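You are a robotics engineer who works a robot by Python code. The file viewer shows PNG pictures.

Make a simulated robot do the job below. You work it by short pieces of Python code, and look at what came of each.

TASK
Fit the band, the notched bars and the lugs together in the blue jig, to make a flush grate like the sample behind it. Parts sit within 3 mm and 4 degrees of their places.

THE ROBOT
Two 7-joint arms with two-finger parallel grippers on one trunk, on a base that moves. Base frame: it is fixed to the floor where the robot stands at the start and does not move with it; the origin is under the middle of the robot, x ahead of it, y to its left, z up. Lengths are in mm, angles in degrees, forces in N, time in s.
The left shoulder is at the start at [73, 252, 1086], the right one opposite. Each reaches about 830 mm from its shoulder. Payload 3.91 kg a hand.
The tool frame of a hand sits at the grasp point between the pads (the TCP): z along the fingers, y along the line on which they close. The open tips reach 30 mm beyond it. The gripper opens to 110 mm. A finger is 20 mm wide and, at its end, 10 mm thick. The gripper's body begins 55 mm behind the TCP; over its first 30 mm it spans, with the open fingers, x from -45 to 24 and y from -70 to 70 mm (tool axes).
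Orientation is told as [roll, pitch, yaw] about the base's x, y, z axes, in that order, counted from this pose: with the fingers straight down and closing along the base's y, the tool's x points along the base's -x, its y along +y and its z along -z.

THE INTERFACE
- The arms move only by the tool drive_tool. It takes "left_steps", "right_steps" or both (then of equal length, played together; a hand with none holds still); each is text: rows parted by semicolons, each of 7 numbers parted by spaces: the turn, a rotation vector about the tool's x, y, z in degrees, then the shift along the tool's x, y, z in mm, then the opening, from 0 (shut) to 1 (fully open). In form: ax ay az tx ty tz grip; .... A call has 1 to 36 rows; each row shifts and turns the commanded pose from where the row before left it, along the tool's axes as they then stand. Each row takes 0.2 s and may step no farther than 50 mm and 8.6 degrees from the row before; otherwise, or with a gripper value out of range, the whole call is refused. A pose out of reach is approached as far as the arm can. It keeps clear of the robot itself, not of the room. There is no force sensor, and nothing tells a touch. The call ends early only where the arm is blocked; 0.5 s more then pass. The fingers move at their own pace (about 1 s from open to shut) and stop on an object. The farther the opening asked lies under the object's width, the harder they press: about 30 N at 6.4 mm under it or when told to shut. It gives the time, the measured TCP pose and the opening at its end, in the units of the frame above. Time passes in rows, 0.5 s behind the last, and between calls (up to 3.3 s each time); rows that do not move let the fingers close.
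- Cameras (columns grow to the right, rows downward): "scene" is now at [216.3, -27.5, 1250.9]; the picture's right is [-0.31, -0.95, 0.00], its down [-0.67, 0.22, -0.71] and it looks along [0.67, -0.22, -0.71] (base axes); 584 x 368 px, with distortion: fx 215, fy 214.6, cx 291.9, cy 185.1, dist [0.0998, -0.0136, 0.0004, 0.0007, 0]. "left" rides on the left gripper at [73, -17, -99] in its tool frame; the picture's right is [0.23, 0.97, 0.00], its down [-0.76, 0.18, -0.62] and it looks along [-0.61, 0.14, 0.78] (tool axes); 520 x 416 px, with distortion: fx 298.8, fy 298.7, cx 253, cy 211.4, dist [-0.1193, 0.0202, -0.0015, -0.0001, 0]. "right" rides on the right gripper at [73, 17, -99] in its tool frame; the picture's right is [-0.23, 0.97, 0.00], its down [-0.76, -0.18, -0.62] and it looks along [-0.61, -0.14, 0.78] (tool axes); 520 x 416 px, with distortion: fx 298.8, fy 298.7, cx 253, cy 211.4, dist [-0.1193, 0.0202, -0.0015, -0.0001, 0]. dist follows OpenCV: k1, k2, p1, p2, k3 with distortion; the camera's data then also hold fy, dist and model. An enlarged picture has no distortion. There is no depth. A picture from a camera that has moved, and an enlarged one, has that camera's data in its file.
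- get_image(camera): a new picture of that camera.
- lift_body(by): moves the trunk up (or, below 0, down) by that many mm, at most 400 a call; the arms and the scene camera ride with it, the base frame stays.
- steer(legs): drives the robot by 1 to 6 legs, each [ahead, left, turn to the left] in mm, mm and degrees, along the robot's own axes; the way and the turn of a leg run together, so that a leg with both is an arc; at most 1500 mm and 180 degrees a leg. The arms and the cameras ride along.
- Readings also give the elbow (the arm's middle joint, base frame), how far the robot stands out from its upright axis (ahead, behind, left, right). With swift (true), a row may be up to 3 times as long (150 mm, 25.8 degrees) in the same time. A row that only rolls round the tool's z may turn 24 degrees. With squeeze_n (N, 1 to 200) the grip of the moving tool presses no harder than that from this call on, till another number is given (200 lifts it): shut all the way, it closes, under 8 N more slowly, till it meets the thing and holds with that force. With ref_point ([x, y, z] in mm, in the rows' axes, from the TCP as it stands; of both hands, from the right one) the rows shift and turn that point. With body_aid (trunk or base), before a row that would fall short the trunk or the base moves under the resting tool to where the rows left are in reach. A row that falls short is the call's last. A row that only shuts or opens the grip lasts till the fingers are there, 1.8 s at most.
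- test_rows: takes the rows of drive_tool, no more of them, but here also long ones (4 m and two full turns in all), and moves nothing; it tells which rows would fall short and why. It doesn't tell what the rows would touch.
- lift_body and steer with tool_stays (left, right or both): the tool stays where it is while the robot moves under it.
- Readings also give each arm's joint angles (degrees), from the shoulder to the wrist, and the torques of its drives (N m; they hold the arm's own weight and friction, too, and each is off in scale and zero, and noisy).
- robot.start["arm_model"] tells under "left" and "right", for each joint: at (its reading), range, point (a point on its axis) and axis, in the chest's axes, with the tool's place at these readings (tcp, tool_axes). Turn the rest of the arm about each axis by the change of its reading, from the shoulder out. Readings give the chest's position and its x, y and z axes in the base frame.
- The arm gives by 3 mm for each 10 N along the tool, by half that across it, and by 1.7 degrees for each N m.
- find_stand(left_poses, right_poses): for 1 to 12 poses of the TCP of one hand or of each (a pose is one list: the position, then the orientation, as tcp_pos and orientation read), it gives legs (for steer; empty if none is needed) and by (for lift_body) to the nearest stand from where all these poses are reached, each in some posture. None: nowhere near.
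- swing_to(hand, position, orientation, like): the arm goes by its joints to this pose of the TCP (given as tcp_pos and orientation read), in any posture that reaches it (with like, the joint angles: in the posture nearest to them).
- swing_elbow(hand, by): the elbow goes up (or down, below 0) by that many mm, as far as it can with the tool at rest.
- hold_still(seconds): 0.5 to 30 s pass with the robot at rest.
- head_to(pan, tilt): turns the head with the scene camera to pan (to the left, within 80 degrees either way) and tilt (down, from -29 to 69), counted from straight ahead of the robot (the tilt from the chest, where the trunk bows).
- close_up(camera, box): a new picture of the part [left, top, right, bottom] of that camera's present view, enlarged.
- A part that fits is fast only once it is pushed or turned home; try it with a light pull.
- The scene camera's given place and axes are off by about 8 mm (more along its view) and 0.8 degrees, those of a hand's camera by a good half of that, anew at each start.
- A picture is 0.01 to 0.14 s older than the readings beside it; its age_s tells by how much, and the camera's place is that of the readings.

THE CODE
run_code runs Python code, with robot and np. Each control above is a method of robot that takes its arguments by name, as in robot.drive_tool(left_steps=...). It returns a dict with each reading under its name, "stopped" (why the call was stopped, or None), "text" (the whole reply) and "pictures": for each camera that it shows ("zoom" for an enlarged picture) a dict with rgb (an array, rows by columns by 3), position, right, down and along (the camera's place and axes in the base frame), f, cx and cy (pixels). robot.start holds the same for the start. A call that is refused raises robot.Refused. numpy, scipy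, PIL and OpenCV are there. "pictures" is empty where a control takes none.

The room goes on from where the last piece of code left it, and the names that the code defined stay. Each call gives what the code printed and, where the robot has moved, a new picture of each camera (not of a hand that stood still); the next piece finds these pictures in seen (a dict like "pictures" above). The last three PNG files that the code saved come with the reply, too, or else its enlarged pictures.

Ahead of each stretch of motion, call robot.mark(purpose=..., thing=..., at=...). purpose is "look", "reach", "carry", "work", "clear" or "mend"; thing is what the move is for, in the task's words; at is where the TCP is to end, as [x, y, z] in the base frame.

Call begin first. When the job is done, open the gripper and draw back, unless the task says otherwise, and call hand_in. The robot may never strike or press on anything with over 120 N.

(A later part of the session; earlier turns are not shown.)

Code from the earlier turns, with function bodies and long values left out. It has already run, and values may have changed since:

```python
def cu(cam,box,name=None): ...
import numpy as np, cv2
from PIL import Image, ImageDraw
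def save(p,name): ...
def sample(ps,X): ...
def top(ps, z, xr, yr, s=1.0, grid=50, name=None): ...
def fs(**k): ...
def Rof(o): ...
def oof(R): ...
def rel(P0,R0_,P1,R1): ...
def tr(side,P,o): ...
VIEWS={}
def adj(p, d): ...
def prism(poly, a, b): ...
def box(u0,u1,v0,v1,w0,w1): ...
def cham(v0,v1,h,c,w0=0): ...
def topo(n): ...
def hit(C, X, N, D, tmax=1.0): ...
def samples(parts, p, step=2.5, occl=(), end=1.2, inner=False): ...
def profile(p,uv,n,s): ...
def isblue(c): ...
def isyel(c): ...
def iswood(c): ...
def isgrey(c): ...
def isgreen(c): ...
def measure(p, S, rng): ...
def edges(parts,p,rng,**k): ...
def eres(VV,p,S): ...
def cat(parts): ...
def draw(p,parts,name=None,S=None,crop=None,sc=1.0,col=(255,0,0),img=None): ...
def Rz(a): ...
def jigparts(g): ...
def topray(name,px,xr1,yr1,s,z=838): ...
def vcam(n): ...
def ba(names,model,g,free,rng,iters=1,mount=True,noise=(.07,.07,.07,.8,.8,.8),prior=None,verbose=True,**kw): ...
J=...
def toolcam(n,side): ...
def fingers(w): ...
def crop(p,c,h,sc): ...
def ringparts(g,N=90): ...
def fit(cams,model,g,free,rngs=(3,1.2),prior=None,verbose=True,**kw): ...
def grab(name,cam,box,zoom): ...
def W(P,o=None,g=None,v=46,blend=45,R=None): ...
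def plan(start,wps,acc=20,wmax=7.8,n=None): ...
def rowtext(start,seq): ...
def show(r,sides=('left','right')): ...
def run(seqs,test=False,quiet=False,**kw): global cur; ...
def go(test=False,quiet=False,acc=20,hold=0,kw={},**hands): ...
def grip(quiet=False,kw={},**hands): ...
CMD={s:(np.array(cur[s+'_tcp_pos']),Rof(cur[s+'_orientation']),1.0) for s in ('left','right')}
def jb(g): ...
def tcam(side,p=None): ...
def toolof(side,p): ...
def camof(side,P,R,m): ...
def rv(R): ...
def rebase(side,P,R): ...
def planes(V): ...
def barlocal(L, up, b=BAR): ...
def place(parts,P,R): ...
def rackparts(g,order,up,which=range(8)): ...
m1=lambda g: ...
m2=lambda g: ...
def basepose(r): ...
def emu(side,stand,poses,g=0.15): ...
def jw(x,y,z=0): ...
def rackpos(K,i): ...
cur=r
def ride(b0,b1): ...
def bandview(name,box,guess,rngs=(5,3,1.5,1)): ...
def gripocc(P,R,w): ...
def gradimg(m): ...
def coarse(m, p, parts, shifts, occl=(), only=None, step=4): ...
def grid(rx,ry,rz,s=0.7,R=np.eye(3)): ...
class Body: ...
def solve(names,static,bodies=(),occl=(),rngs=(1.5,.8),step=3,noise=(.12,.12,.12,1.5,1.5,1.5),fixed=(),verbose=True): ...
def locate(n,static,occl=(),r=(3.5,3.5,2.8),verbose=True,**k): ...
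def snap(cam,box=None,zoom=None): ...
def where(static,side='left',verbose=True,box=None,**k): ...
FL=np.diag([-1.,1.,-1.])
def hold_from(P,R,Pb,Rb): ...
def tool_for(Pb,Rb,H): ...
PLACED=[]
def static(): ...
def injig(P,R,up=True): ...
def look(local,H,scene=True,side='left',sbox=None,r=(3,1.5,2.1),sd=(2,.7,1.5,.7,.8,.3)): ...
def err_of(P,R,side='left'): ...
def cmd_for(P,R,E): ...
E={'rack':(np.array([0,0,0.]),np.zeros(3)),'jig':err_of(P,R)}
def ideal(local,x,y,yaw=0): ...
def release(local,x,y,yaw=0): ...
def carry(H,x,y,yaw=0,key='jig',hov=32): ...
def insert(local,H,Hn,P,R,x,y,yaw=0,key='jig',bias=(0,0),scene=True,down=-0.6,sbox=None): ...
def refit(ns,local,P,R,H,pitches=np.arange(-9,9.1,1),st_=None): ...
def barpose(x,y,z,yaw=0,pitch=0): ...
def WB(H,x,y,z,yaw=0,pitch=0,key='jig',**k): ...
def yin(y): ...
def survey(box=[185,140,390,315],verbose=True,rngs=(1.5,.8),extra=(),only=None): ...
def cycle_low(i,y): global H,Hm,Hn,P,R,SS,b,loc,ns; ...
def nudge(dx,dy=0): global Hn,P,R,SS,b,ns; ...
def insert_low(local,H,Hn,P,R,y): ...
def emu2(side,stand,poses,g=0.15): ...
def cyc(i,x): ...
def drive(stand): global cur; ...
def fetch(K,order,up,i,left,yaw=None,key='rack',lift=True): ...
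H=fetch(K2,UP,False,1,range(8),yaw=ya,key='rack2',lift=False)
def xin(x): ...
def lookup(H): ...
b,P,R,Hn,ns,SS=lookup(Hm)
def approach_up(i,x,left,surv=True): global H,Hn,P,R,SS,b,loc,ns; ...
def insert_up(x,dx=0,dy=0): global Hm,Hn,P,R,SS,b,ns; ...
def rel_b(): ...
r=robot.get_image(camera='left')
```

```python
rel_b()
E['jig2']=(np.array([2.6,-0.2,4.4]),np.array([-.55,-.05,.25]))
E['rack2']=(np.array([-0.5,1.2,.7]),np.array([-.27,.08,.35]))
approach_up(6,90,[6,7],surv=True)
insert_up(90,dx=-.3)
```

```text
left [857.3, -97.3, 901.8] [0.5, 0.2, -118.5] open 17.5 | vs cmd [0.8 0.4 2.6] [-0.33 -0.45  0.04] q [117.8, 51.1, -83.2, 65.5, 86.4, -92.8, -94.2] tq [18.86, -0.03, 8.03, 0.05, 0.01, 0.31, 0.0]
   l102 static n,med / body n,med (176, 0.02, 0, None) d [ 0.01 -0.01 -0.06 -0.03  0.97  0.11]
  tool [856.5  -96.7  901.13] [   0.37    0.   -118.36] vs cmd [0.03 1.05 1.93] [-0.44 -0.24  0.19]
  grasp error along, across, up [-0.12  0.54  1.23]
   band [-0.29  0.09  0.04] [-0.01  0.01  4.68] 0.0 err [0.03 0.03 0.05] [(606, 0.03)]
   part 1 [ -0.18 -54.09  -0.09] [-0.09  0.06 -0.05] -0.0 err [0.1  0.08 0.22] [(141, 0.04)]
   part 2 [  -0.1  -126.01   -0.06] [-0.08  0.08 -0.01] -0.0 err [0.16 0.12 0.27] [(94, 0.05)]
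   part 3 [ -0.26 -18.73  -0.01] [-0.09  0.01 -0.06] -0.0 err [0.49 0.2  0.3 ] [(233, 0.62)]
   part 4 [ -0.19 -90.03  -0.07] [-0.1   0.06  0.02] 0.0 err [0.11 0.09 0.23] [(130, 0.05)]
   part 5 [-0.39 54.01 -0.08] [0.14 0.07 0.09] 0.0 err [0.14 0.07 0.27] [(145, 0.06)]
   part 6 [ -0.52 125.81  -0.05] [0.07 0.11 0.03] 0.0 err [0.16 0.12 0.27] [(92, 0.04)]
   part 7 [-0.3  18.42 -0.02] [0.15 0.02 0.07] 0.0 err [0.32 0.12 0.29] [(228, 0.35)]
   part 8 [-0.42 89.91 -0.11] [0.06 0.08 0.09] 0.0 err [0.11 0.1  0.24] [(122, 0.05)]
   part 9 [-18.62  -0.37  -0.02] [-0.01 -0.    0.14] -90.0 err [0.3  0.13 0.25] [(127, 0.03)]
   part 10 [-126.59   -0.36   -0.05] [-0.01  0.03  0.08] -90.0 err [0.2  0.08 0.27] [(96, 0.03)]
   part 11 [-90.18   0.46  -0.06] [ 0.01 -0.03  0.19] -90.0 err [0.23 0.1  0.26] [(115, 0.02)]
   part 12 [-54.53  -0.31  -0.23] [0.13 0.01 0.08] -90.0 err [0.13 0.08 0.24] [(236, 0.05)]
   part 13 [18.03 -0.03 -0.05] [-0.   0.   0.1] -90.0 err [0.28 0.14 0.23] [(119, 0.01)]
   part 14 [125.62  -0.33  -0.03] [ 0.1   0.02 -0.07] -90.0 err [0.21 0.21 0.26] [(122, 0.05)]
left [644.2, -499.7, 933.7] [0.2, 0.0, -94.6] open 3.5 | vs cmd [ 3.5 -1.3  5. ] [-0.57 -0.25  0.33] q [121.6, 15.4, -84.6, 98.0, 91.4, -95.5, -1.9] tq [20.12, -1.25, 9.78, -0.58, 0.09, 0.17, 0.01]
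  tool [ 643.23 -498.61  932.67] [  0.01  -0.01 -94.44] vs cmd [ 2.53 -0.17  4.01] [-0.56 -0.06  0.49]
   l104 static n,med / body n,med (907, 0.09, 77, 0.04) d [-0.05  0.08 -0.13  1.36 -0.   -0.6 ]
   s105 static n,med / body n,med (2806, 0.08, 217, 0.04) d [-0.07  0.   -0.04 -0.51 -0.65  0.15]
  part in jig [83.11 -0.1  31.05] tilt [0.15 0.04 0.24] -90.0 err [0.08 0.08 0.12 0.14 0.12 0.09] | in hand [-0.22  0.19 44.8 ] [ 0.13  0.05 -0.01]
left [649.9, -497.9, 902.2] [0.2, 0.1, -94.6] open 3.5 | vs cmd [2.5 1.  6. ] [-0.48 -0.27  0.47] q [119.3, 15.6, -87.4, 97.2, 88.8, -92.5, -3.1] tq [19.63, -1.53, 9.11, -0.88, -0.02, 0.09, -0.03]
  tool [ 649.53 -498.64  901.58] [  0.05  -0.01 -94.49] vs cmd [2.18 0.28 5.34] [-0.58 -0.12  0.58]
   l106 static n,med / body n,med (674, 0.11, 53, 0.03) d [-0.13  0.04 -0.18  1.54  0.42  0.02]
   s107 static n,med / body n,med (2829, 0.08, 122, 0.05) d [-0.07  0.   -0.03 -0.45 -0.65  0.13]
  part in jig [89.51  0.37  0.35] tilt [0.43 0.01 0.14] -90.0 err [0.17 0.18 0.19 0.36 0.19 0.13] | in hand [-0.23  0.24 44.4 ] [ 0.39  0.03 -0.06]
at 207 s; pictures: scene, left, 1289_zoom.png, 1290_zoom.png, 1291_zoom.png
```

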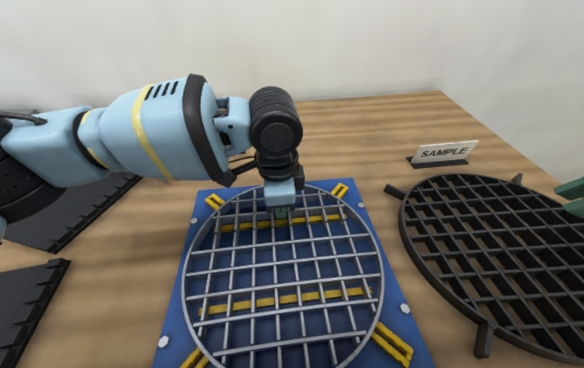

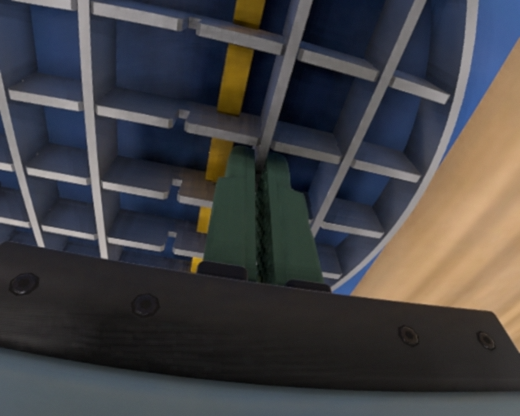

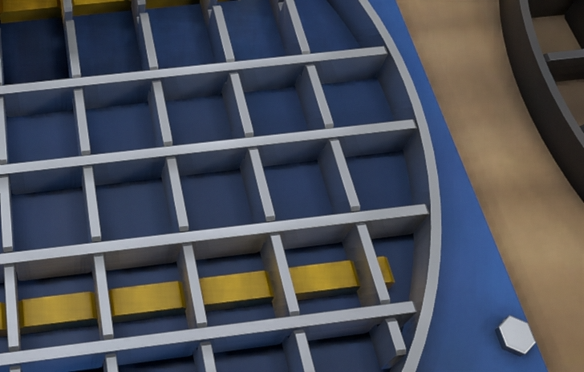

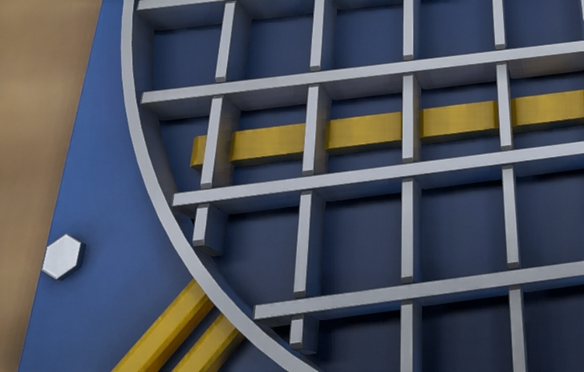

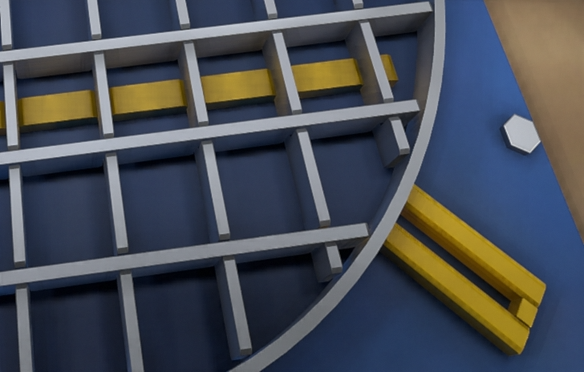

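```python
rel_b()
E['jig2']=(np.array([2.2,-0.4,4.3]),np.array([-.55,-.1,.4]))
E['rack2']=(np.array([-0.3,1.1,1.4]),np.array([-.35,-.05,.3]))
approach_up(7,54,[7],surv=False)
print(H[0])
draw(vcam(ns[1]),b.parts(),'a.png',S=SS[ns[1]],sc=1.6,crop=[100,100,1000,420]);
```

```text
left [879.7, -110.6, 901.3] [0.2, -0.3, -118.2] open 17.5 | vs cmd [-0.4 -0.2  2.8] [-0.71 -0.08  0.3 ] q [117.3, 45.1, -82.7, 56.2, 85.7, -92.7, -97.3] tq [20.55, -0.76, 7.39, -0.33, -0.04, 0.24, -0.05]
   l108 static n,med / body n,med (111, 0.03, 0, None) d [-0.    0.02 -0.09 -0.45  0.17 -1.27]
  tool [ 878.79 -109.62  900.2 ] [   0.2    -0.36 -118.15] vs cmd [-1.26  0.78  1.7 ] [-0.76 -0.05  0.35]
  grasp error along, across, up [ 0.74 -0.7   0.3 ]
left [606.2, -496.4, 933.4] [0.1, -0.5, -94.9] open 3.4 | vs cmd [ 3.  -0.4  5.6] [-0.7  -0.19  0.18] q [122.3, 16.2, -85.7, 105.6, 92.7, -93.7, 4.7] tq [18.07, -0.54, 9.75, -0.67, -0.01, 0.31, 0.02]
  tool [ 606.12 -496.    932.22] [ -0.03  -0.54 -94.75] vs cmd [ 2.97 -0.    4.38] [-0.73 -0.05  0.33]
   l109 static n,med / body n,med (1247, 0.12, 76, 0.04) d [-0.06 -0.01 -0.1   0.56  0.76 -0.09]
   s110 static n,med / body n,med (2580, 0.08, 251, 0.04) d [-0.05 -0.   -0.04 -0.36 -0.62  0.07]
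  part in jig [45.9   0.02 31.66] tilt [ 0.22 -0.11 -0.08] -90.0 err [0.1  0.08 0.14 0.14 0.13 0.08] | in hand [ 0.73  0.2  43.73] [ 0.25  0.43 -0.02]
[ 1.00976729  0.         43.80071063]
at 216 s; pictures: scene, left, a.png
```

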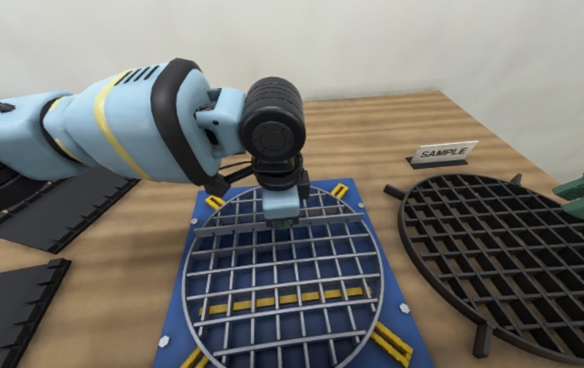

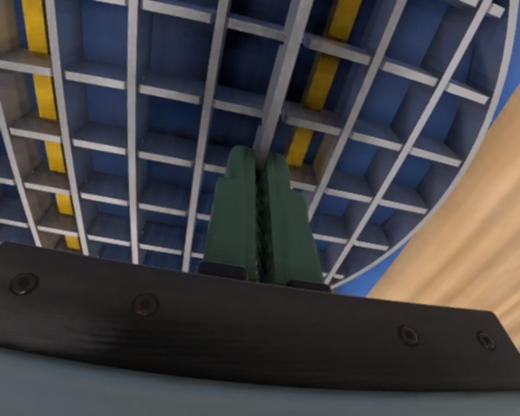

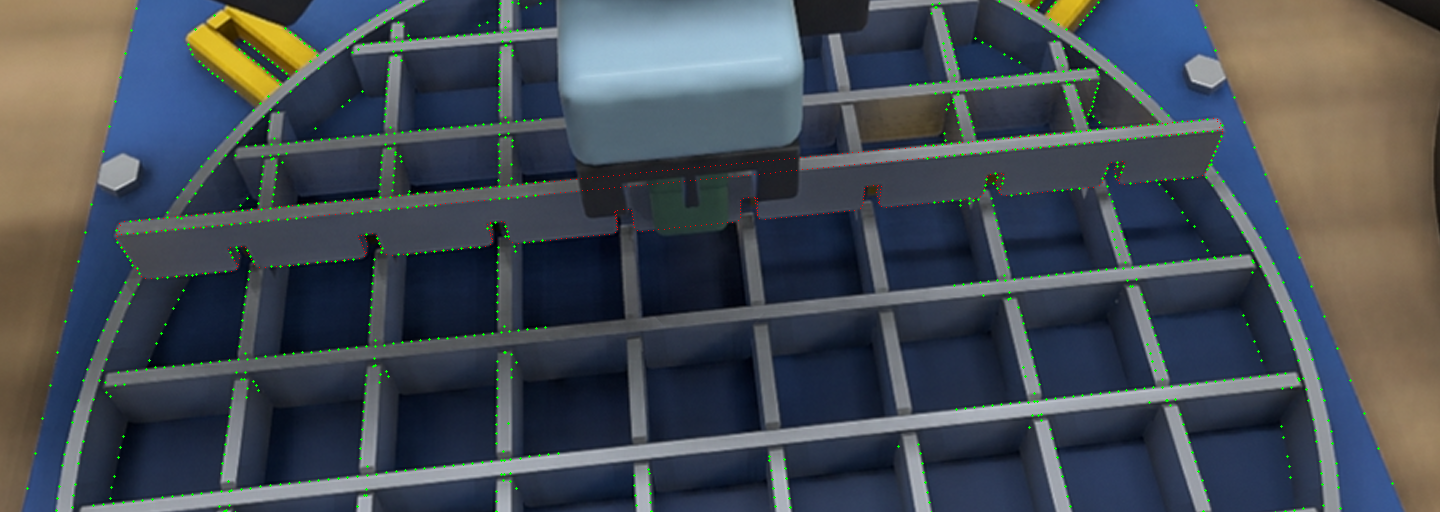

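```python
insert_up(54,dx=-.3)
top(vcam('l5'),881.5,[870,1050],[-470,-350],s=5,grid=10,name='a.png')
top(vcam('l3'),881.5,[870,1050],[-470,-350],s=5,grid=10,name='b.png')
p=cu('scene',[200,105,270,165]); Image.fromarray(p['rgb']).resize((1168,744),Image.BICUBIC).save('c.png')
```

```text
left [614.4, -497.8, 900.9] [0.2, -0.4, -94.9] open 3.4 | vs cmd [ 3.2 -1.   5.9] [-0.72 -0.27  0.14] q [119.2, 16.4, -87.9, 104.6, 88.9, -91.6, 3.5] tq [17.92, -1.72, 8.94, 0.34, 0.47, 0.16, -0.06]
  tool [ 613.54 -496.19  900.72] [  0.08  -0.53 -94.72] vs cmd [2.36 0.6  5.68] [-0.83 -0.14  0.33]
   l111 static n,med / body n,med (844, 0.14, 52, 0.03) d [-0.12 -0.03 -0.23  0.25  0.42 -0.58]
   s112 static n,med / body n,med (2677, 0.09, 97, 0.04) d [-0.07 -0.   -0.05 -0.53 -0.71  0.08]
  part in jig [53.3   0.52  0.18] tilt [ 0.09 -0.37 -0.08] -90.0 err [0.26 0.23 0.26 0.47 0.27 0.16] | in hand [ 0.8   0.09 43.69] [ 0.03  0.18 -0.06]
at 218 s; pictures: scene, left, a.png, b.png, c.png
```

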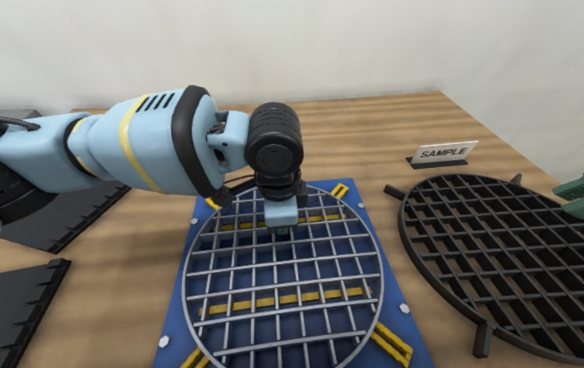

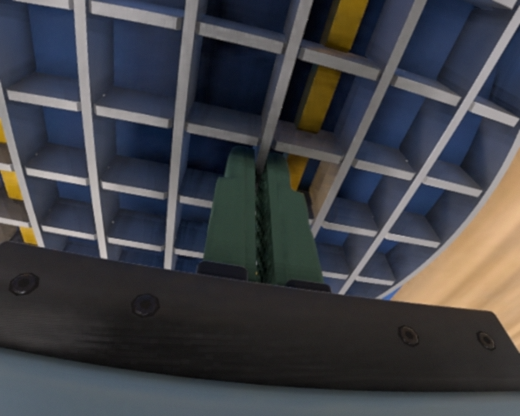

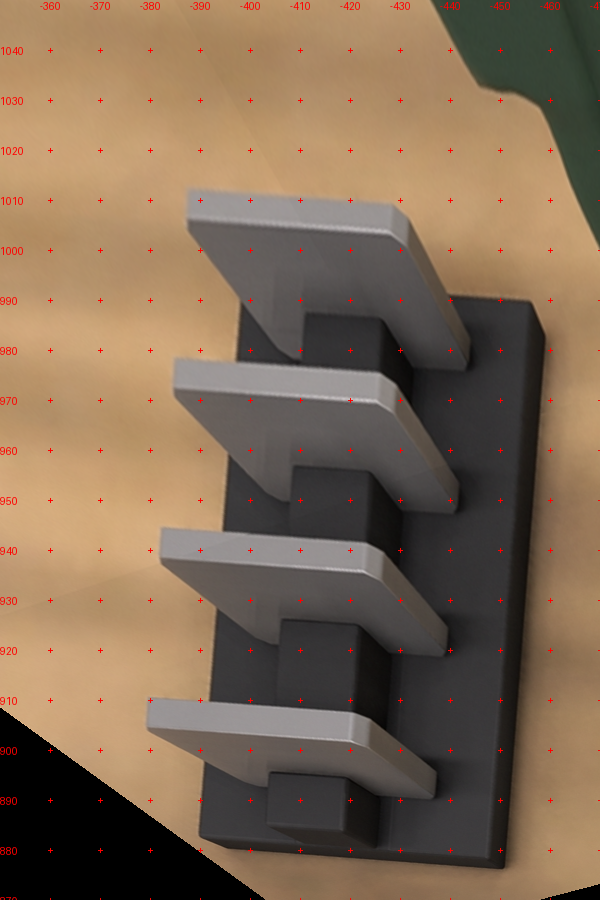

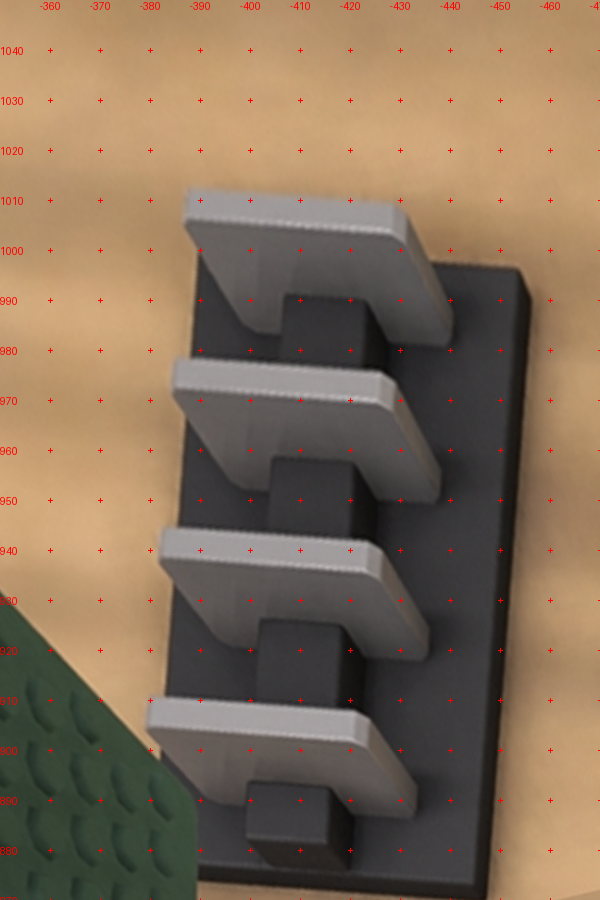

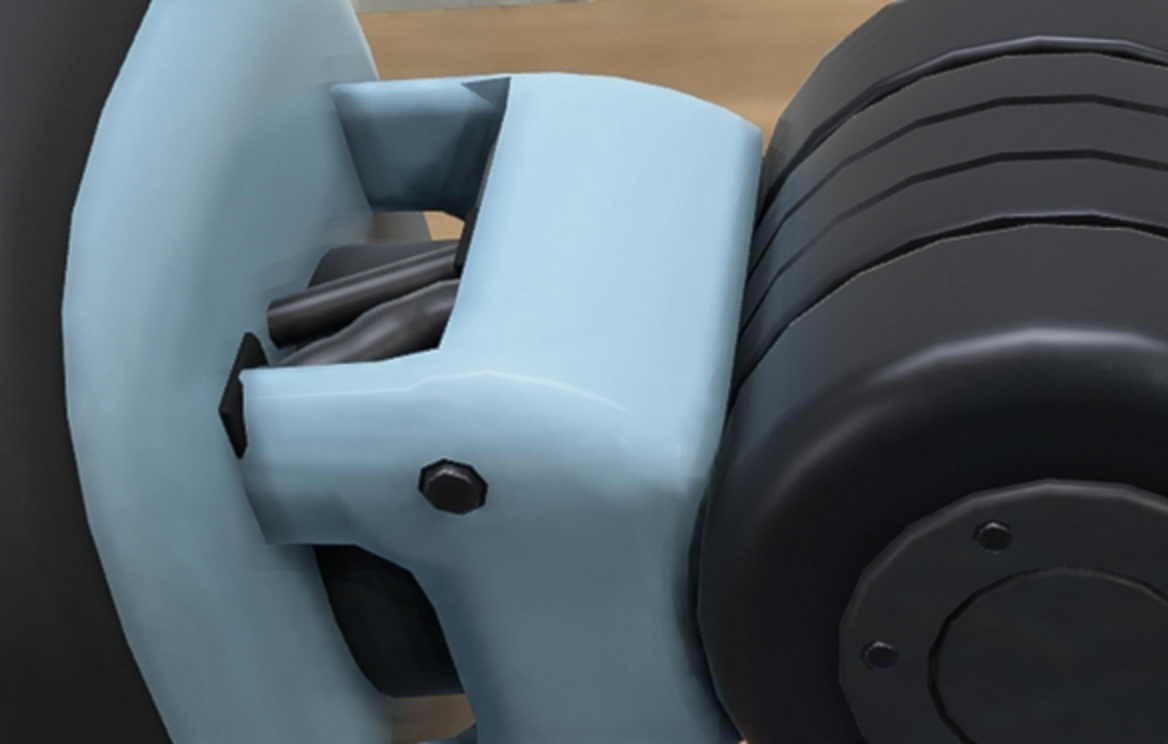

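```python
def luglocal(L=44,t=6,h=25,e=1.5):
    po=[(L/2-e,h),(L/2,h-e),(L/2,e),(L/2-e,0),(-L/2+e,0),(-L/2,e),(-L/2,h-e),(-L/2+e,h)]
    V=prism(po,-t/2,t/2)[:,[1,0,2]]
    return [(V,'steel'),(V*[.995,.97,.995]+[0,0,.06],'_s')]
def lugrack(g,which=range(4)):
    R=Rz(g['a']); P=[]; o=np.array([g['x'],g['y'],g['z']])
    for i in which: P+=place(luglocal(g['L'],g['t'],g['h'],g['e']),o+R@[0,-(i-1.5)*g['rp'],0],R)
    for i in range(5):
        v0=-(i-1.5)*g['rp']+3.5; v1=v0+(g['rp']-7 if i else 13)
        if i==4: v0=v1-13
        P+=place([(box(-8,8,v0,v1,0,11),'_b')],o,R)
    return P
K3=dict(x=957,y=-405.3,z=856.5,a=85.5,rp=34,L=44,t=6,h=25,e=1.5)
SS_=fit(['l3','s0','s2','s3','s4','s5'],lugrack,K3,['x','y','z','a','rp','L','t','h'],rngs=(1.5,1,.8),inner=True,step=2)
def lugpos(i): return np.array([K3['x'],K3['y'],K3['z']])+Rz(K3['a'])@[0,-(i-1.5)*K3['rp'],0]
print([lugpos(i).round(1) for i in range(4)])
# pocket in its own frame, at the height of its top
def pocketview(n,a,z):
    U,V=np.meshgrid(np.arange(160,230,1/12),np.arange(-16,16,1/12)); Q=Rz(J['yaw']+a)
    X=np.stack([U,V,np.full_like(U,z)],-1)@Q.T+jw(0,0); im=sample(vcam(n),X).copy()
    for u in range(160,230,5): cv2.line(im,((u-160)*12,0),((u-160)*12,25),(255,0,0),1); cv2.putText(im,str(u),((u-160)*12+2,38),0,.4,(255,0,0))
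    return im
save(np.vstack([pocketview('l2',45,J['hp']),pocketview('s10',135,J['hp']),pocketview('l3',45,J['hp'])]),'a.png')
top(vcam('s10'),849,[300,420],[-720,-300],s=2.5,grid=20,name='b.png')
for side,yw in (('left',-94.5),('right',85.5),('right',-94.5)):
  for i in (1,3):
    p=lugpos(i); print(side,yw,i); fs(**{side+'_poses':[[float(p[0]),float(p[1]),901,0,0,yw],[float(p[0]),float(p[1]),940,0,0,yw]]})
```

```text
x=957.27(0.05) y=-404.17(0.02) z=857.17(0.06) a=85.73(0.03) rp=33.94(0.02) L=44.53(0.04) t=6.44(0.04) h=24.21(0.05) | [(305, 0.07), (272, 0.09), (296, 0.12), (287, 0.06), (294, 0.07), (294, 0.12)]
[array([ 906.5, -400.4,  857.2]), array([ 940.3, -402.9,  857.2]), array([ 974.2, -405.4,  857.2]), array([1008. , -408. ,  857.2])]
left -94.5 1
legs: [[75.0, -150.0, 0.0], [0.0, 0.0, -15.0]]
by: 0.0
left -94.5 3
legs: [[0.0, -75.0, 0.0], [0.0, 0.0, -60.0]]
by: 100.0
right 85.5 1
legs: [[0.0, 75.0, 0.0], [0.0, 0.0, 60.0]]
by: 100.0
right 85.5 3
legs: [[0.0, 75.0, 0.0], [0.0, 0.0, 60.0]]
by: 100.0
right -94.5 1
legs: [[0.0, 75.0, 0.0], [0.0, 0.0, 60.0]]
by: 100.0
right -94.5 3
legs: [[0.0, 75.0, 0.0], [0.0, 0.0, 60.0]]
by: 100.0
at 218 s; pictures: scene, a.png, b.png
```

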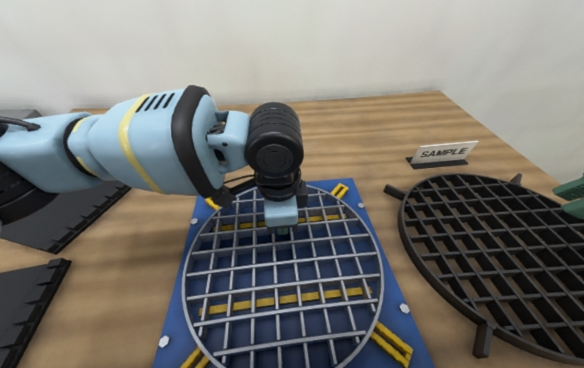

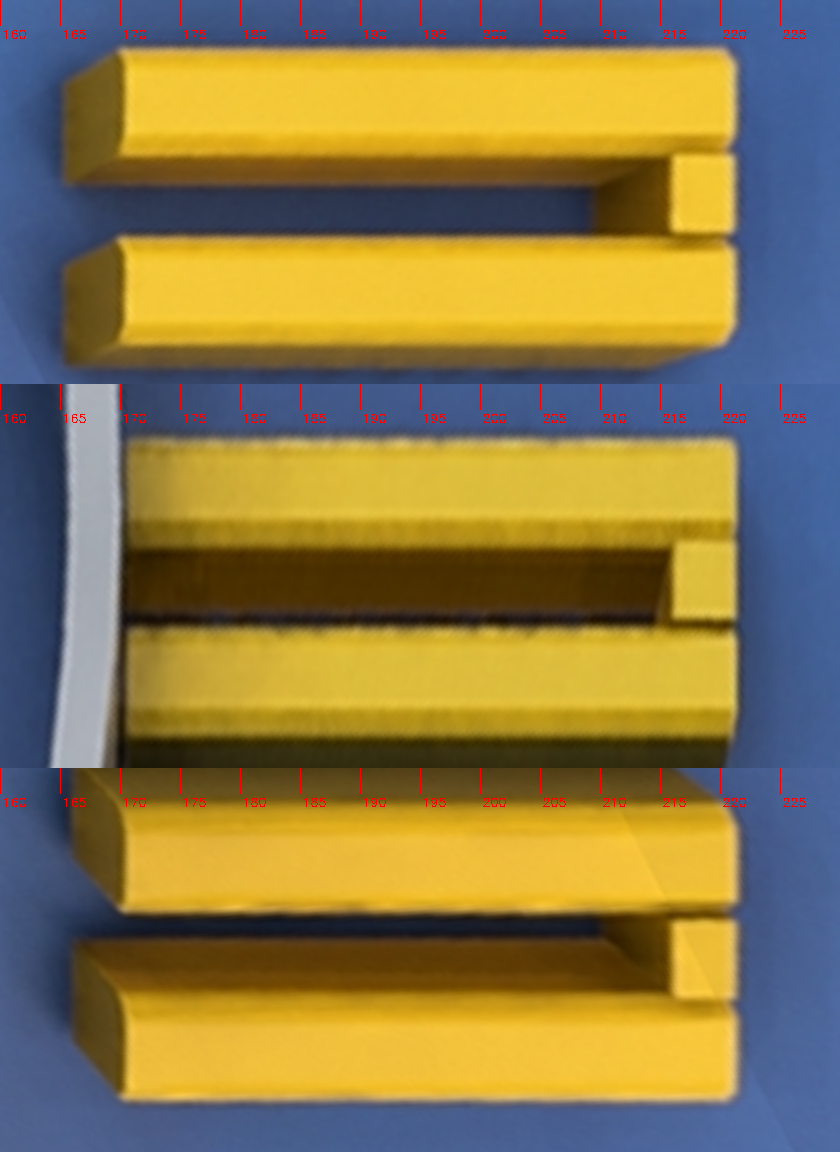

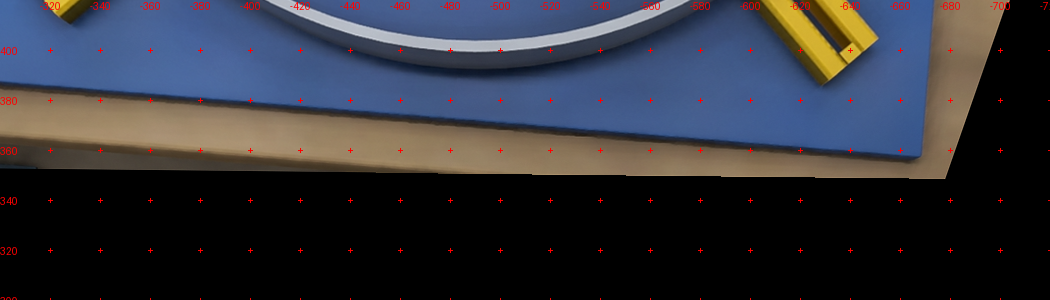

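```python
J['r2']=216.0; RL=193.0
yl=K3['a']-180
PK={45:-135,-45:-45,225:-135,135:-45}   # pocket angle -> tool yaw in the jig frame
def pk(a,r=RL): return jw(*(Rz(a)@[r,0,0])[:2])
def cycl(i,a):
    p=lugpos(i); q=pk(a); yq=J['yaw']+PK[a]
    return [[p[0],p[1],950,0,0,yl],[p[0],p[1],900,0,0,yl],[p[0],p[1],955,0,0,yl],[q[0],q[1],955,0,0,yq],[q[0],q[1],900,0,0,yq],[q[0],q[1],950,0,0,yq]]
def clear(s):
    d=(Rz(4.68)@[351-s[0],-480-s[1],0])[0]; h=np.radians(abs(s[2]+4.68))
    return [round(d-(50*np.cos(h)+w*np.sin(h))) for w in (170,200)]
for stand in ([165,-462,-45],[158,-465,-45],[175,-480,-38],[168,-485,-40],[145,-450,-52],[212,-585,-25]):
    print(stand,'clearance',clear(stand),'shoulder',(np.array(stand[:2])+(Rz(stand[2])@[73,252,0])[:2]).round())
    for i,a in ((3,45),(2,-45),(1,225)):
        print('   ',i,a,emu2('left',stand,cycl(i,a)))
# trunk outline at table height, probed with the right hand's reach test
b0=basepose(cur)
def okr(side,Pr,o):
    Q=Rz(b0[2]); P1=Q@np.array(Pr,float)+[b0[0],b0[1],0]
    t=robot.test_rows(**{side+'_steps':' '.join('%.2f'%x for x in rel(CMD[side][0],CMD[side][1],P1,Q@Rof(o)))+' 0'})['text']
    return ('every row' in t) or ('another posture' in t),t
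for az in (0,20,40,60):
    lo,hi=0,330; u=Rz(az)@[1,0,0]; c=np.array([-60,70,0]) if az else np.array([-60,0,0])
    while hi-lo>5:
        m=(lo+hi)/2; a_,t=okr('left',c+u*m+[0,0,860],[0,65,az])
        if a_: hi=m
        else: lo=m; tt=t
    tip=c+u*(hi-27); print(az,'tip',tip.round(),'support',round(tip@u),tt[42:80])
```

```text
[165, -462, -45] clearance [39, 19] shoulder [ 395. -335.]
    3 45 ok
    2 -45 ok
    1 225 ok
[158, -465, -45] clearance [45, 26] shoulder [ 388. -338.]
    3 45 ok
    2 -45 ok
    1 225 ok
[175, -480, -38] clearance [40, 24] shoulder [ 388. -326.]
    3 45 ok
    2 -45 ok
    1 225 ok
[168, -485, -40] clearance [43, 26] shoulder [ 386. -339.]
    3 45 ok
    2 -45 ok
    1 225 ok
[145, -450, -52] clearance [49, 27] shoulder [ 389. -352.]
    3 45 ok
    2 -45 ok
    1 225 ok
[212, -585, -25] clearance [24, 14] shoulder [ 385. -387.]
    3 45 ok
    2 -45 ok
    1 225 row 4, 5, 6 (row 4: joint 4 at its end (1 is at the shoulder); short by 166.0 mm and 13.0 degrees; the last pose is in rea
0 tip [50.  0.  0.] support 50 the arm would meet the robot's body; s
20 tip [ 87. 123.   0.] support 124 joint 4 at its end (1 is at the should
40 tip [113. 215.   0.] support 225 joint 4 at its end (1 is at the should
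60 tip [ 58. 274.   0.] support 267 joint 4 at its end (1 is at the should
at 218 s; pictures: scene
```

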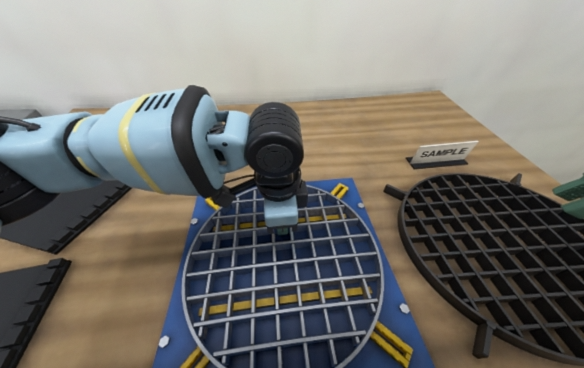

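```python
def free(tip,az,pit):
    u=Rz(az)@[np.sin(np.radians(pit)),0,np.cos(np.radians(pit))]
    for side,sg in (('left',1),('right',1)):
        a_,t=okr(side,np.array(tip)+u*28,[0,pit,az])
        if a_: return True
    return False
for y in (100,140,180,220):
    res=[]
    for az,pit in ((0,80),(-20,85),(20,85),(0,100)):
        lo,hi=-120,160
        if not free([hi,y,845],az,pit): res.append(None); continue
        while hi-lo>9:
            m=(lo+hi)/2
            if free([m,y,845],az,pit): hi=m
            else: lo=m
        res.append(round(hi))
    print(y,res)
```

```text
100 [55, 55, 55, 46]
140 [46, 55, 55, 46]
180 [46, 55, 46, 46]
220 [11, 2, -6, -32]
at 218 s; pictures: scene
```

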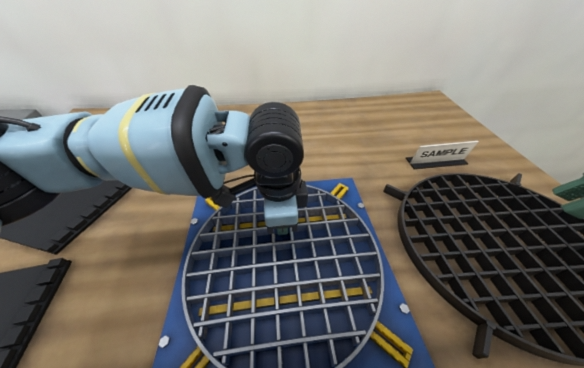

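```python
rel_b()
GZ=44.5; GL=20/110
stand=np.array([162,-466,-45.]); b0=basepose(cur); print(clear(stand),emu2('left',stand,cycl(3,45)),emu2('left',stand-[6,0,0],cycl(3,45)),emu2('left',stand,cycl(0,225)))
K3['z']=856.6; K3.update(L=44.8,t=6.1,h=24.9)
def pre(stand,Pw,Rw):
    b0=basepose(cur); Q=Rz(b0[2]-stand[2]); return Q@(Pw-[stand[0],stand[1],0])+[b0[0],b0[1],0],Q@Rw
Pn,Rn=cmd_for(*pre(stand,lugpos(0)+[0,0,GZ+45],Rz(yl)@FL),E['rack2']); print(Pn,oof(Rn))
P0=CMD['left'][0]; Pr=Rz(b0[2])@[440,-240,1060]+[b0[0],b0[1],0]
robot.mark(purpose='reach',thing='lug',at=[float(v) for v in lugpos(0)+[0,0,GZ]])
r=go(left=[W(P0+[0,0,48],v=28,blend=(29,70)),W(Pn,R=Rn,g=GL)],right=[W(Pr)])
print(r['right_elbow'],r['stands out'],r['left_elbow'])
s,bb,bs=survey(box=[150,170,420,368])
```

```text
[41, 22] ok ok ok
[749.92182325  48.63350183 944.39599445] [  0.33857913   0.67935667 -59.59885791]
left [748.7, 49.2, 944.8] [0.1, 0.2, -59.3] open 19.4 | vs cmd [-1.2  0.6  0.4] [-0.53 -0.04  0.3 ] q [117.9, 77.3, -78.5, 83.0, 88.1, -98.8, -44.0] tq [12.78, -0.3, 8.66, 0.04, -0.06, 0.34, 0.0]
right [568.1, -744.2, 1058.0] [-0.3, -19.7, 59.6] open 16.7 | vs cmd [-0.2 -0.  -2. ] [-0.4  -0.09 -0.09] q [113.9, 58.5, -52.9, 119.1, 105.1, -99.3, -5.9] tq [12.94, 1.86, 7.17, -0.59, 0.01, 0.35, 0.01]
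[352.3, -991.9, 1084.7] [538.0, 306.0, 640.0, 601.0] [448.6, 99.2, 1087.7]
   band [-0.27  0.07  0.11] [0.   0.03 4.68] 0.0 err [0.03 0.03 0.05] [(603, 0.04)]
   part 1 [ -0.21 -53.98  -0.15] [-0.07  0.04 -0.01] -0.0 err [0.11 0.08 0.23] [(149, 0.05)]
   part 2 [  -0.24 -125.97   -0.08] [-0.03  0.1   0.02] 0.0 err [0.15 0.12 0.27] [(95, 0.06)]
   part 3 [ -0.29 -18.64  -0.01] [-0.1   0.01  0.  ] 0.0 err [0.49 0.2  0.3 ] [(233, 0.62)]
   part 4 [ -0.27 -90.    -0.04] [-0.07  0.08  0.03] 0.0 err [0.12 0.1  0.24] [(113, 0.05)]
   part 5 [-0.42 53.97 -0.06] [0.03 0.07 0.09] 0.0 err [0.14 0.08 0.27] [(142, 0.05)]
   part 6 [ -0.52 125.89  -0.06] [0.03 0.1  0.07] 0.0 err [0.16 0.12 0.27] [(89, 0.05)]
   part 7 [-0.35 18.42 -0.02] [0.14 0.02 0.07] 0.0 err [0.32 0.13 0.29] [(226, 0.36)]
   part 8 [-0.44 89.9  -0.05] [0.04 0.1  0.09] 0.0 err [0.12 0.09 0.25] [(121, 0.04)]
   part 9 [-18.56  -0.36  -0.02] [-0.01  0.    0.13] -90.0 err [0.3  0.13 0.25] [(126, 0.03)]
   part 10 [-126.56   -0.39   -0.02] [-0.03  0.03  0.07] -90.0 err [0.19 0.08 0.27] [(95, 0.03)]
   part 11 [-90.19   0.44  -0.03] [ 0.   -0.    0.16] -90.0 err [0.22 0.1  0.26] [(112, 0.02)]
   part 12 [-54.48  -0.31  -0.21] [0.11 0.04 0.08] -90.0 err [0.14 0.08 0.23] [(240, 0.05)]
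   part 13 [17.95 -0.08 -0.  ] [0.01 0.01 0.08] -90.0 err [0.3  0.15 0.24] [(117, 0.01)]
   part 14 [125.64  -0.3   -0.  ] [-0.    0.01 -0.08] -90.0 err [0.22 0.22 0.26] [(107, 0.04)]
   part 15 [89.44  0.35 -0.1 ] [ 0.23 -0.1  -0.01] -90.0 err [0.12 0.14 0.19] [(213, 0.04)]
   part 16 [53.31  0.4   0.02] [ 0.   -0.05  0.03] -90.0 err [0.28 0.17 0.25] [(113, 0.03)]
at 222 s; pictures: scene, right, left, 1544_zoom.png, 1545_zoom.png, 1546_zoom.png
```

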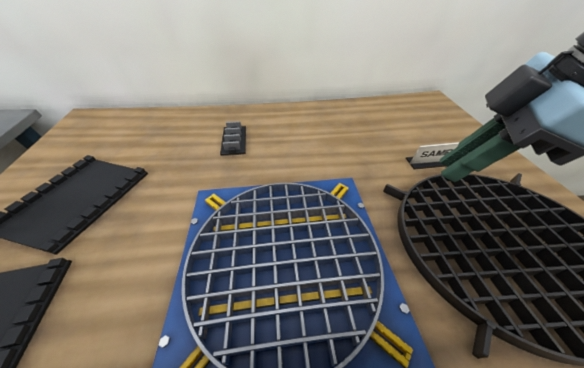

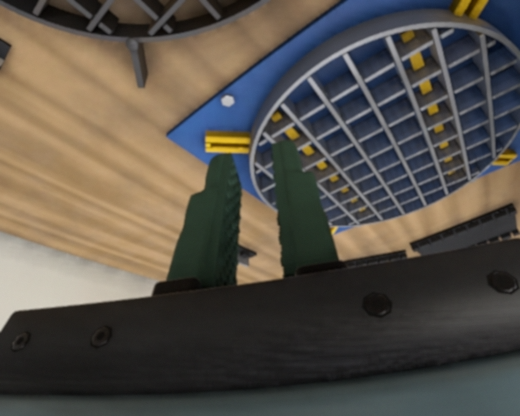

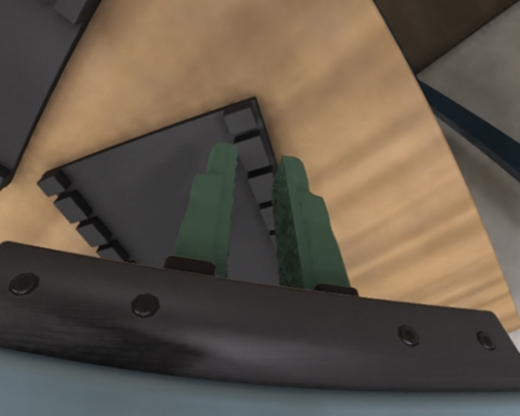

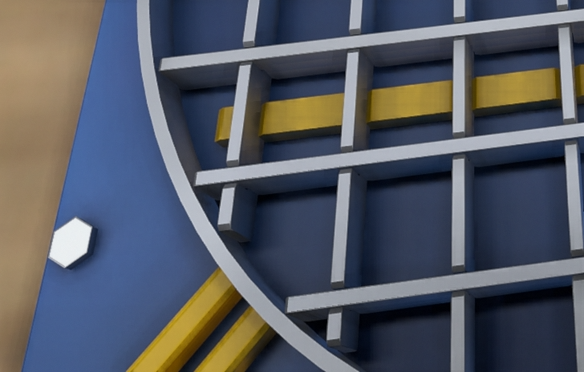

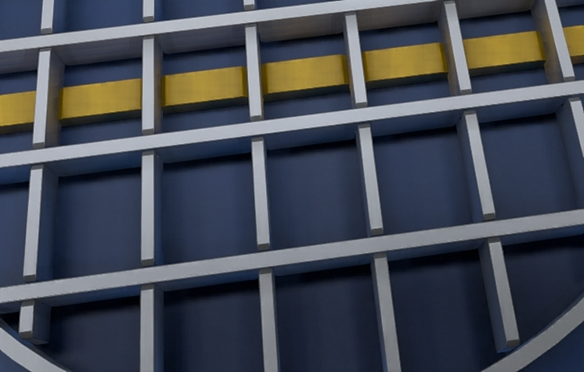

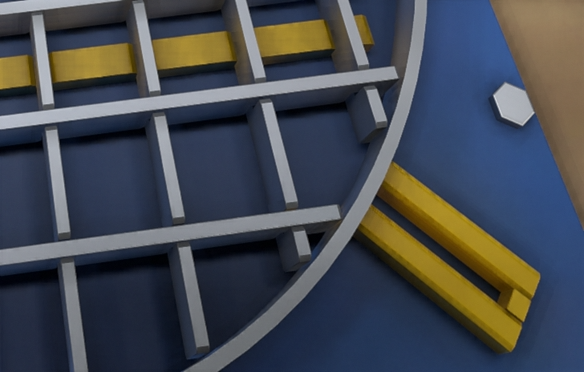

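```python
r=drive(stand); print(r['time'],clear(basepose(r)))
n,P,R,S=where(lugrack(K3),r=(5.6,5.6,3.5),box=[60,0,520,285],step=1.5)
draw(vcam(n),lugrack(K3),'a.png',S=S);
```

```text
base [ 160.1 -466.3  -45.2] None
left [905.3, -404.7, 944.8] [0.1, 0.2, -94.5] open 19.4 | vs cmd [-0.  -0.5  0.4] [-0.46  0.28  0.29] q [117.9, 77.4, -78.5, 83.2, 88.1, -98.7, -43.9] tq [11.88, -0.36, 8.74, -0.24, 0.0, 0.24, 0.0]
right [300.3, -946.5, 1058.1] [-0.2, -19.7, 24.3] open 16.7 | vs cmd [ 0.3  1.  -1.9] [-0.3   0.2  -0.17] q [113.9, 58.5, -52.9, 119.1, 105.1, -99.3, -5.9] tq [13.39, 1.23, 7.0, -0.84, 0.02, 0.3, 0.0]
224.6 [43, 23]
   l114 static n,med / body n,med (400, 0.04, 0, None) d [-0.01 -0.11 -0.03  0.18  0.17 -0.52]
  tool [ 904.87 -402.34  943.7 ] [ -0.04   0.16 -94.64] vs cmd [-0.44  1.83 -0.7 ] [-0.49  0.42  0.15]
at 225 s; pictures: scene, right, left, a.png
```

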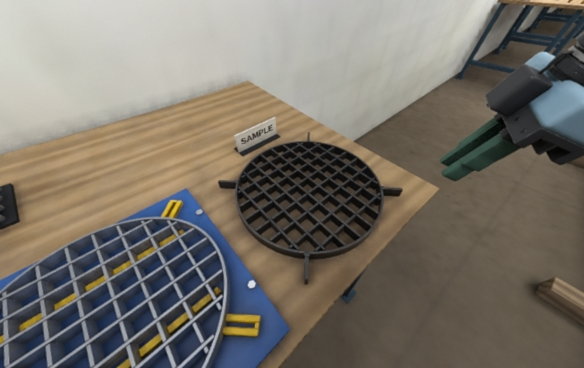

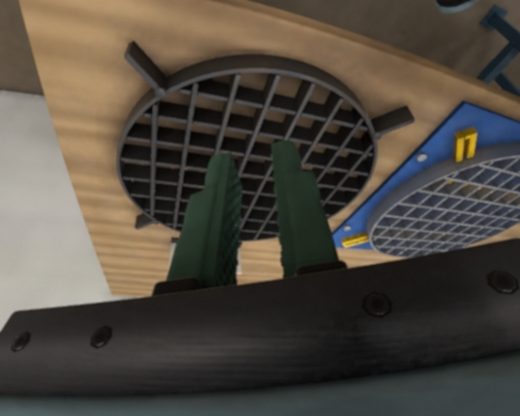

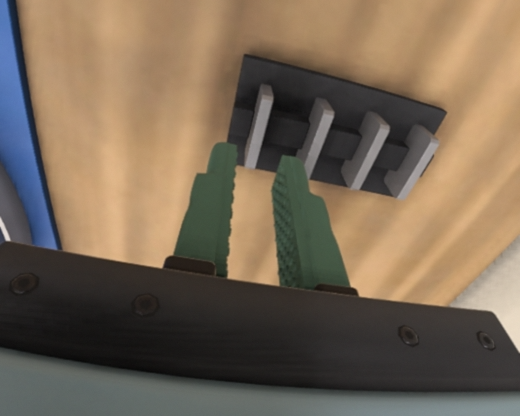

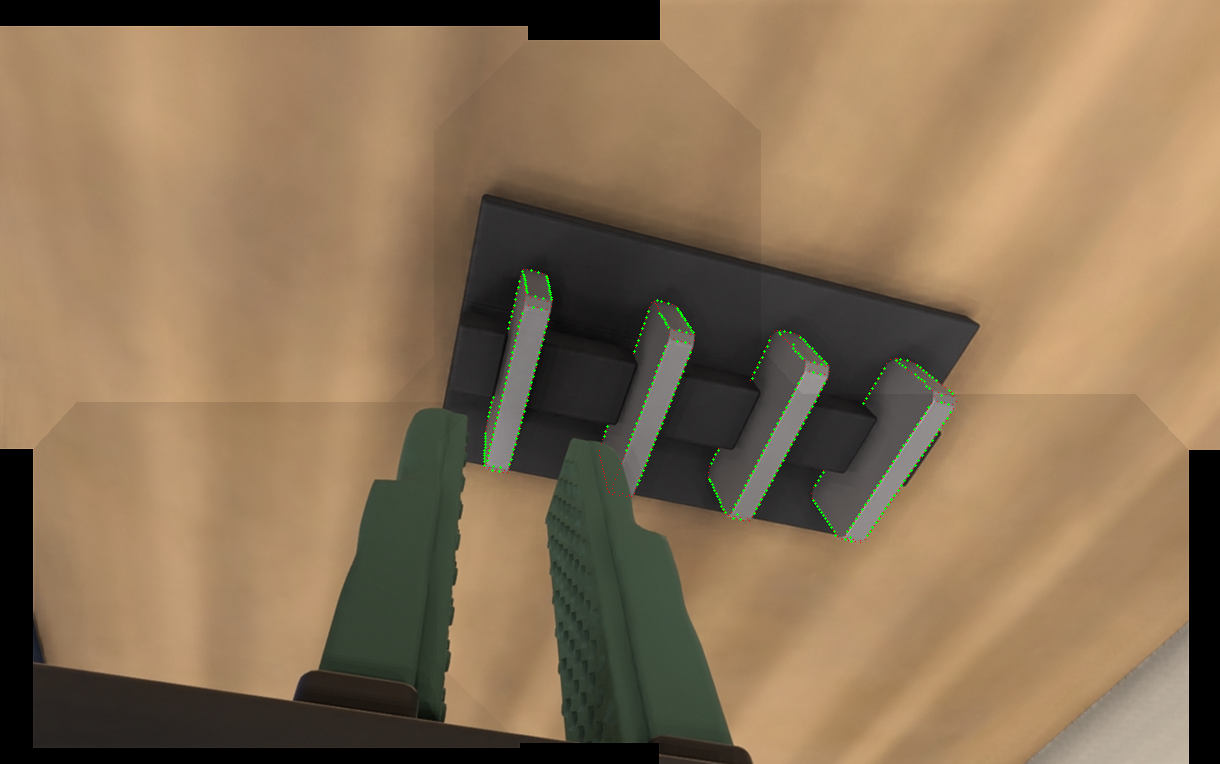

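```python
Kt=dict(K3); fit([n,'l3','s3'],lugrack,Kt,['x','y','z','L','t','h','e'],rngs=(.8,),inner=True,step=1.5,end=.6)
LUG=luglocal(44.8,6.1,24.9,1.5)
E['lug']=err_of(P,R)
def fetch_lug(i,lift=True):
    Pb,Rb=lugpos(i),Rz(yl); Pg,Rg=cmd_for(Pb+[0,0,GZ],Rb@FL,E['lug']); P0=CMD['left'][0]
    robot.mark(purpose='reach',thing='lug',at=[float(v) for v in Pb+[0,0,GZ]])
    if lift: go(left=[W(P0+[0,0,46],v=28,blend=(27,70)),W(Pg+[0,0,48],R=Rg,blend=(70,27)),W(Pg,v=18)])
    else: go(left=[W(Pg+[0,0,25],R=Rg,v=24,blend=5),W(Pg,v=18)])
    st_=lugrack(K3,range(i,4))
    n,P,R,S=where(st_,r=(4.9,4.9,3.5),step=1.2); e=Rb.T@(P-Pb)-[0,0,GZ]; print('  grasp error along, across, up',e.round(2))
    E['lug']=err_of(P,R)
    if abs(e[1])>1.5 or abs(e[0])>3.5 or e[2]>2.0 or e[2]<-1.3:
        go(left=[W(CMD['left'][0]-Rb@e,v=4)],acc=8,quiet=True)
        n,P,R,S=where(st_,step=1.2); print('  grasp error along, across, up',(Rb.T@(P-Pb)-[0,0,GZ]).round(2))
    return hold_from(P,R,Pb,Rb)
def lugpose(a,r,z,t=0): return jw(*(Rz(a)@[r,t,0])[:2],z),Rz(J['yaw']+PK[a])
def WL(H,a,r,z,t=0,**k):
    P,R=cmd_for(*tool_for(*lugpose(a,r,z,t),H),E['pk']); return W(P,R=R,**k)
def inpk(b,a):
    Q=Rz(J['yaw']+a); return Q.T@(b.P-jw(0,0)), rv(Rz(J['yaw']+PK[a]).T@b.R)
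def look_lug(H,a,scene=None):
    st_=static()
    n,P,R,S=where(st_,box=[20,0,520,285],verbose=False,r=(4.9,4.9,4.2),step=2)
    occ=gripocc(P,R,cur['left_opening'])
    b=Body(LUG,P+R@H[0],R@H[1],(.6,.4,.6,.5,.7,.3)); ns=[n]
    if scene: s=snap('scene',scene,4.5); ns.append(s); locate(s,st_,occ,verbose=False)
    SS,info=solve(ns,st_,[b],occ,rngs=(1.2,.8),step=1.5)
    P,R=toolof('left',vcam(n)); Hn=(R.T@(b.P-P),R.T@b.R); p,t=inpk(b,a)
    print('  lug radial, across, height',p.round(2),'tilt',t.round(2),'err',b.err[:3].round(2),'| in hand',Hn[0].round(2),'at grasp',H[0].round(2))
    return b,P,R,Hn,ns,SS
def carry_lug(H,a):
    grip(left=0,quiet=True); w=cur['left_opening']; assert 4<w<7.5, w
    robot.mark(purpose='carry',thing='lug',at=[float(v) for v in tool_for(*lugpose(a,RL,0),H)[0]]); P0=CMD['left'][0]
    go(left=[W(P0+[0,0,28],v=16,blend=0),W(P0+[0,0,58],v=30,blend=(29,70)),WL(H,a,RL+3,58,blend=(70,24)),WL(H,a,RL+3,32,v=18)])
H=fetch_lug(0,lift=False)
E['pk']=(E['lug'][0]+[2.0,-3.5,3.5],np.array([-.6,.25,.25]))
carry_lug(H,225)
b,P,R,Hn,ns,SS=look_lug(H,225)
draw(vcam(ns[0]),static()+b.parts(),'a.png',S=SS[ns[0]]);
```

```text
x=957.27(0.02) y=-404.13(0.02) z=857.01(0.06) L=44.67(0.05) t=6.19(0.03) h=24.34(0.05) e=1.76(0.05) | [(456, 0.07), (462, 0.06), (426, 0.11)]
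left [907.4, -403.0, 903.1] [0.3, 0.2, -94.1] open 19.4 | vs cmd [ 0.5 -0.8  1.3] [-0.31  0.1   0.32] q [112.9, 77.8, -79.7, 83.3, 87.8, -92.6, -43.6] tq [11.92, 1.41, 8.66, -0.07, 0.01, 0.32, 0.0]
   l115 static n,med / body n,med (427, 0.04, 0, None) d [-0.01 -0.14 -0.07 -0.53  0.94 -1.41]
  tool [ 906.31 -401.62  901.56] [ -0.02   0.09 -94.15] vs cmd [-0.63  0.59 -0.24] [-0.4   0.43  0.27]
  grasp error along, across, up [ 1.25 -0.1   0.46]
left [409.2, -618.2, 934.7] [0.0, 0.3, -139.4] open 5.3 | vs cmd [ 0.4 -1.5  4.2] [-0.46  0.09  0.53] q [121.4, 23.1, -82.5, 139.1, 96.5, -94.9, 22.0] tq [13.94, -0.71, 7.42, -1.3, 0.0, 0.29, -0.02]
  tool [ 409.69 -616.88  933.32] [  -0.1     0.38 -139.5 ] vs cmd [ 0.89 -0.18  2.78] [-0.34  0.1   0.43]
   l116 static n,med / body n,med (788, 0.05, 38, 0.03) d [ 0.06  0.1  -0.07  1.85  1.16 -2.29]
  lug radial, across, height [194.42  -2.41  31.49] tilt [-0.04  0.4   0.14] err [0.25 0.12 0.55] | in hand [ 1.14  0.07 45.  ] at grasp [ 1.18  0.   44.96]
at 230 s; pictures: scene, left, a.png
```

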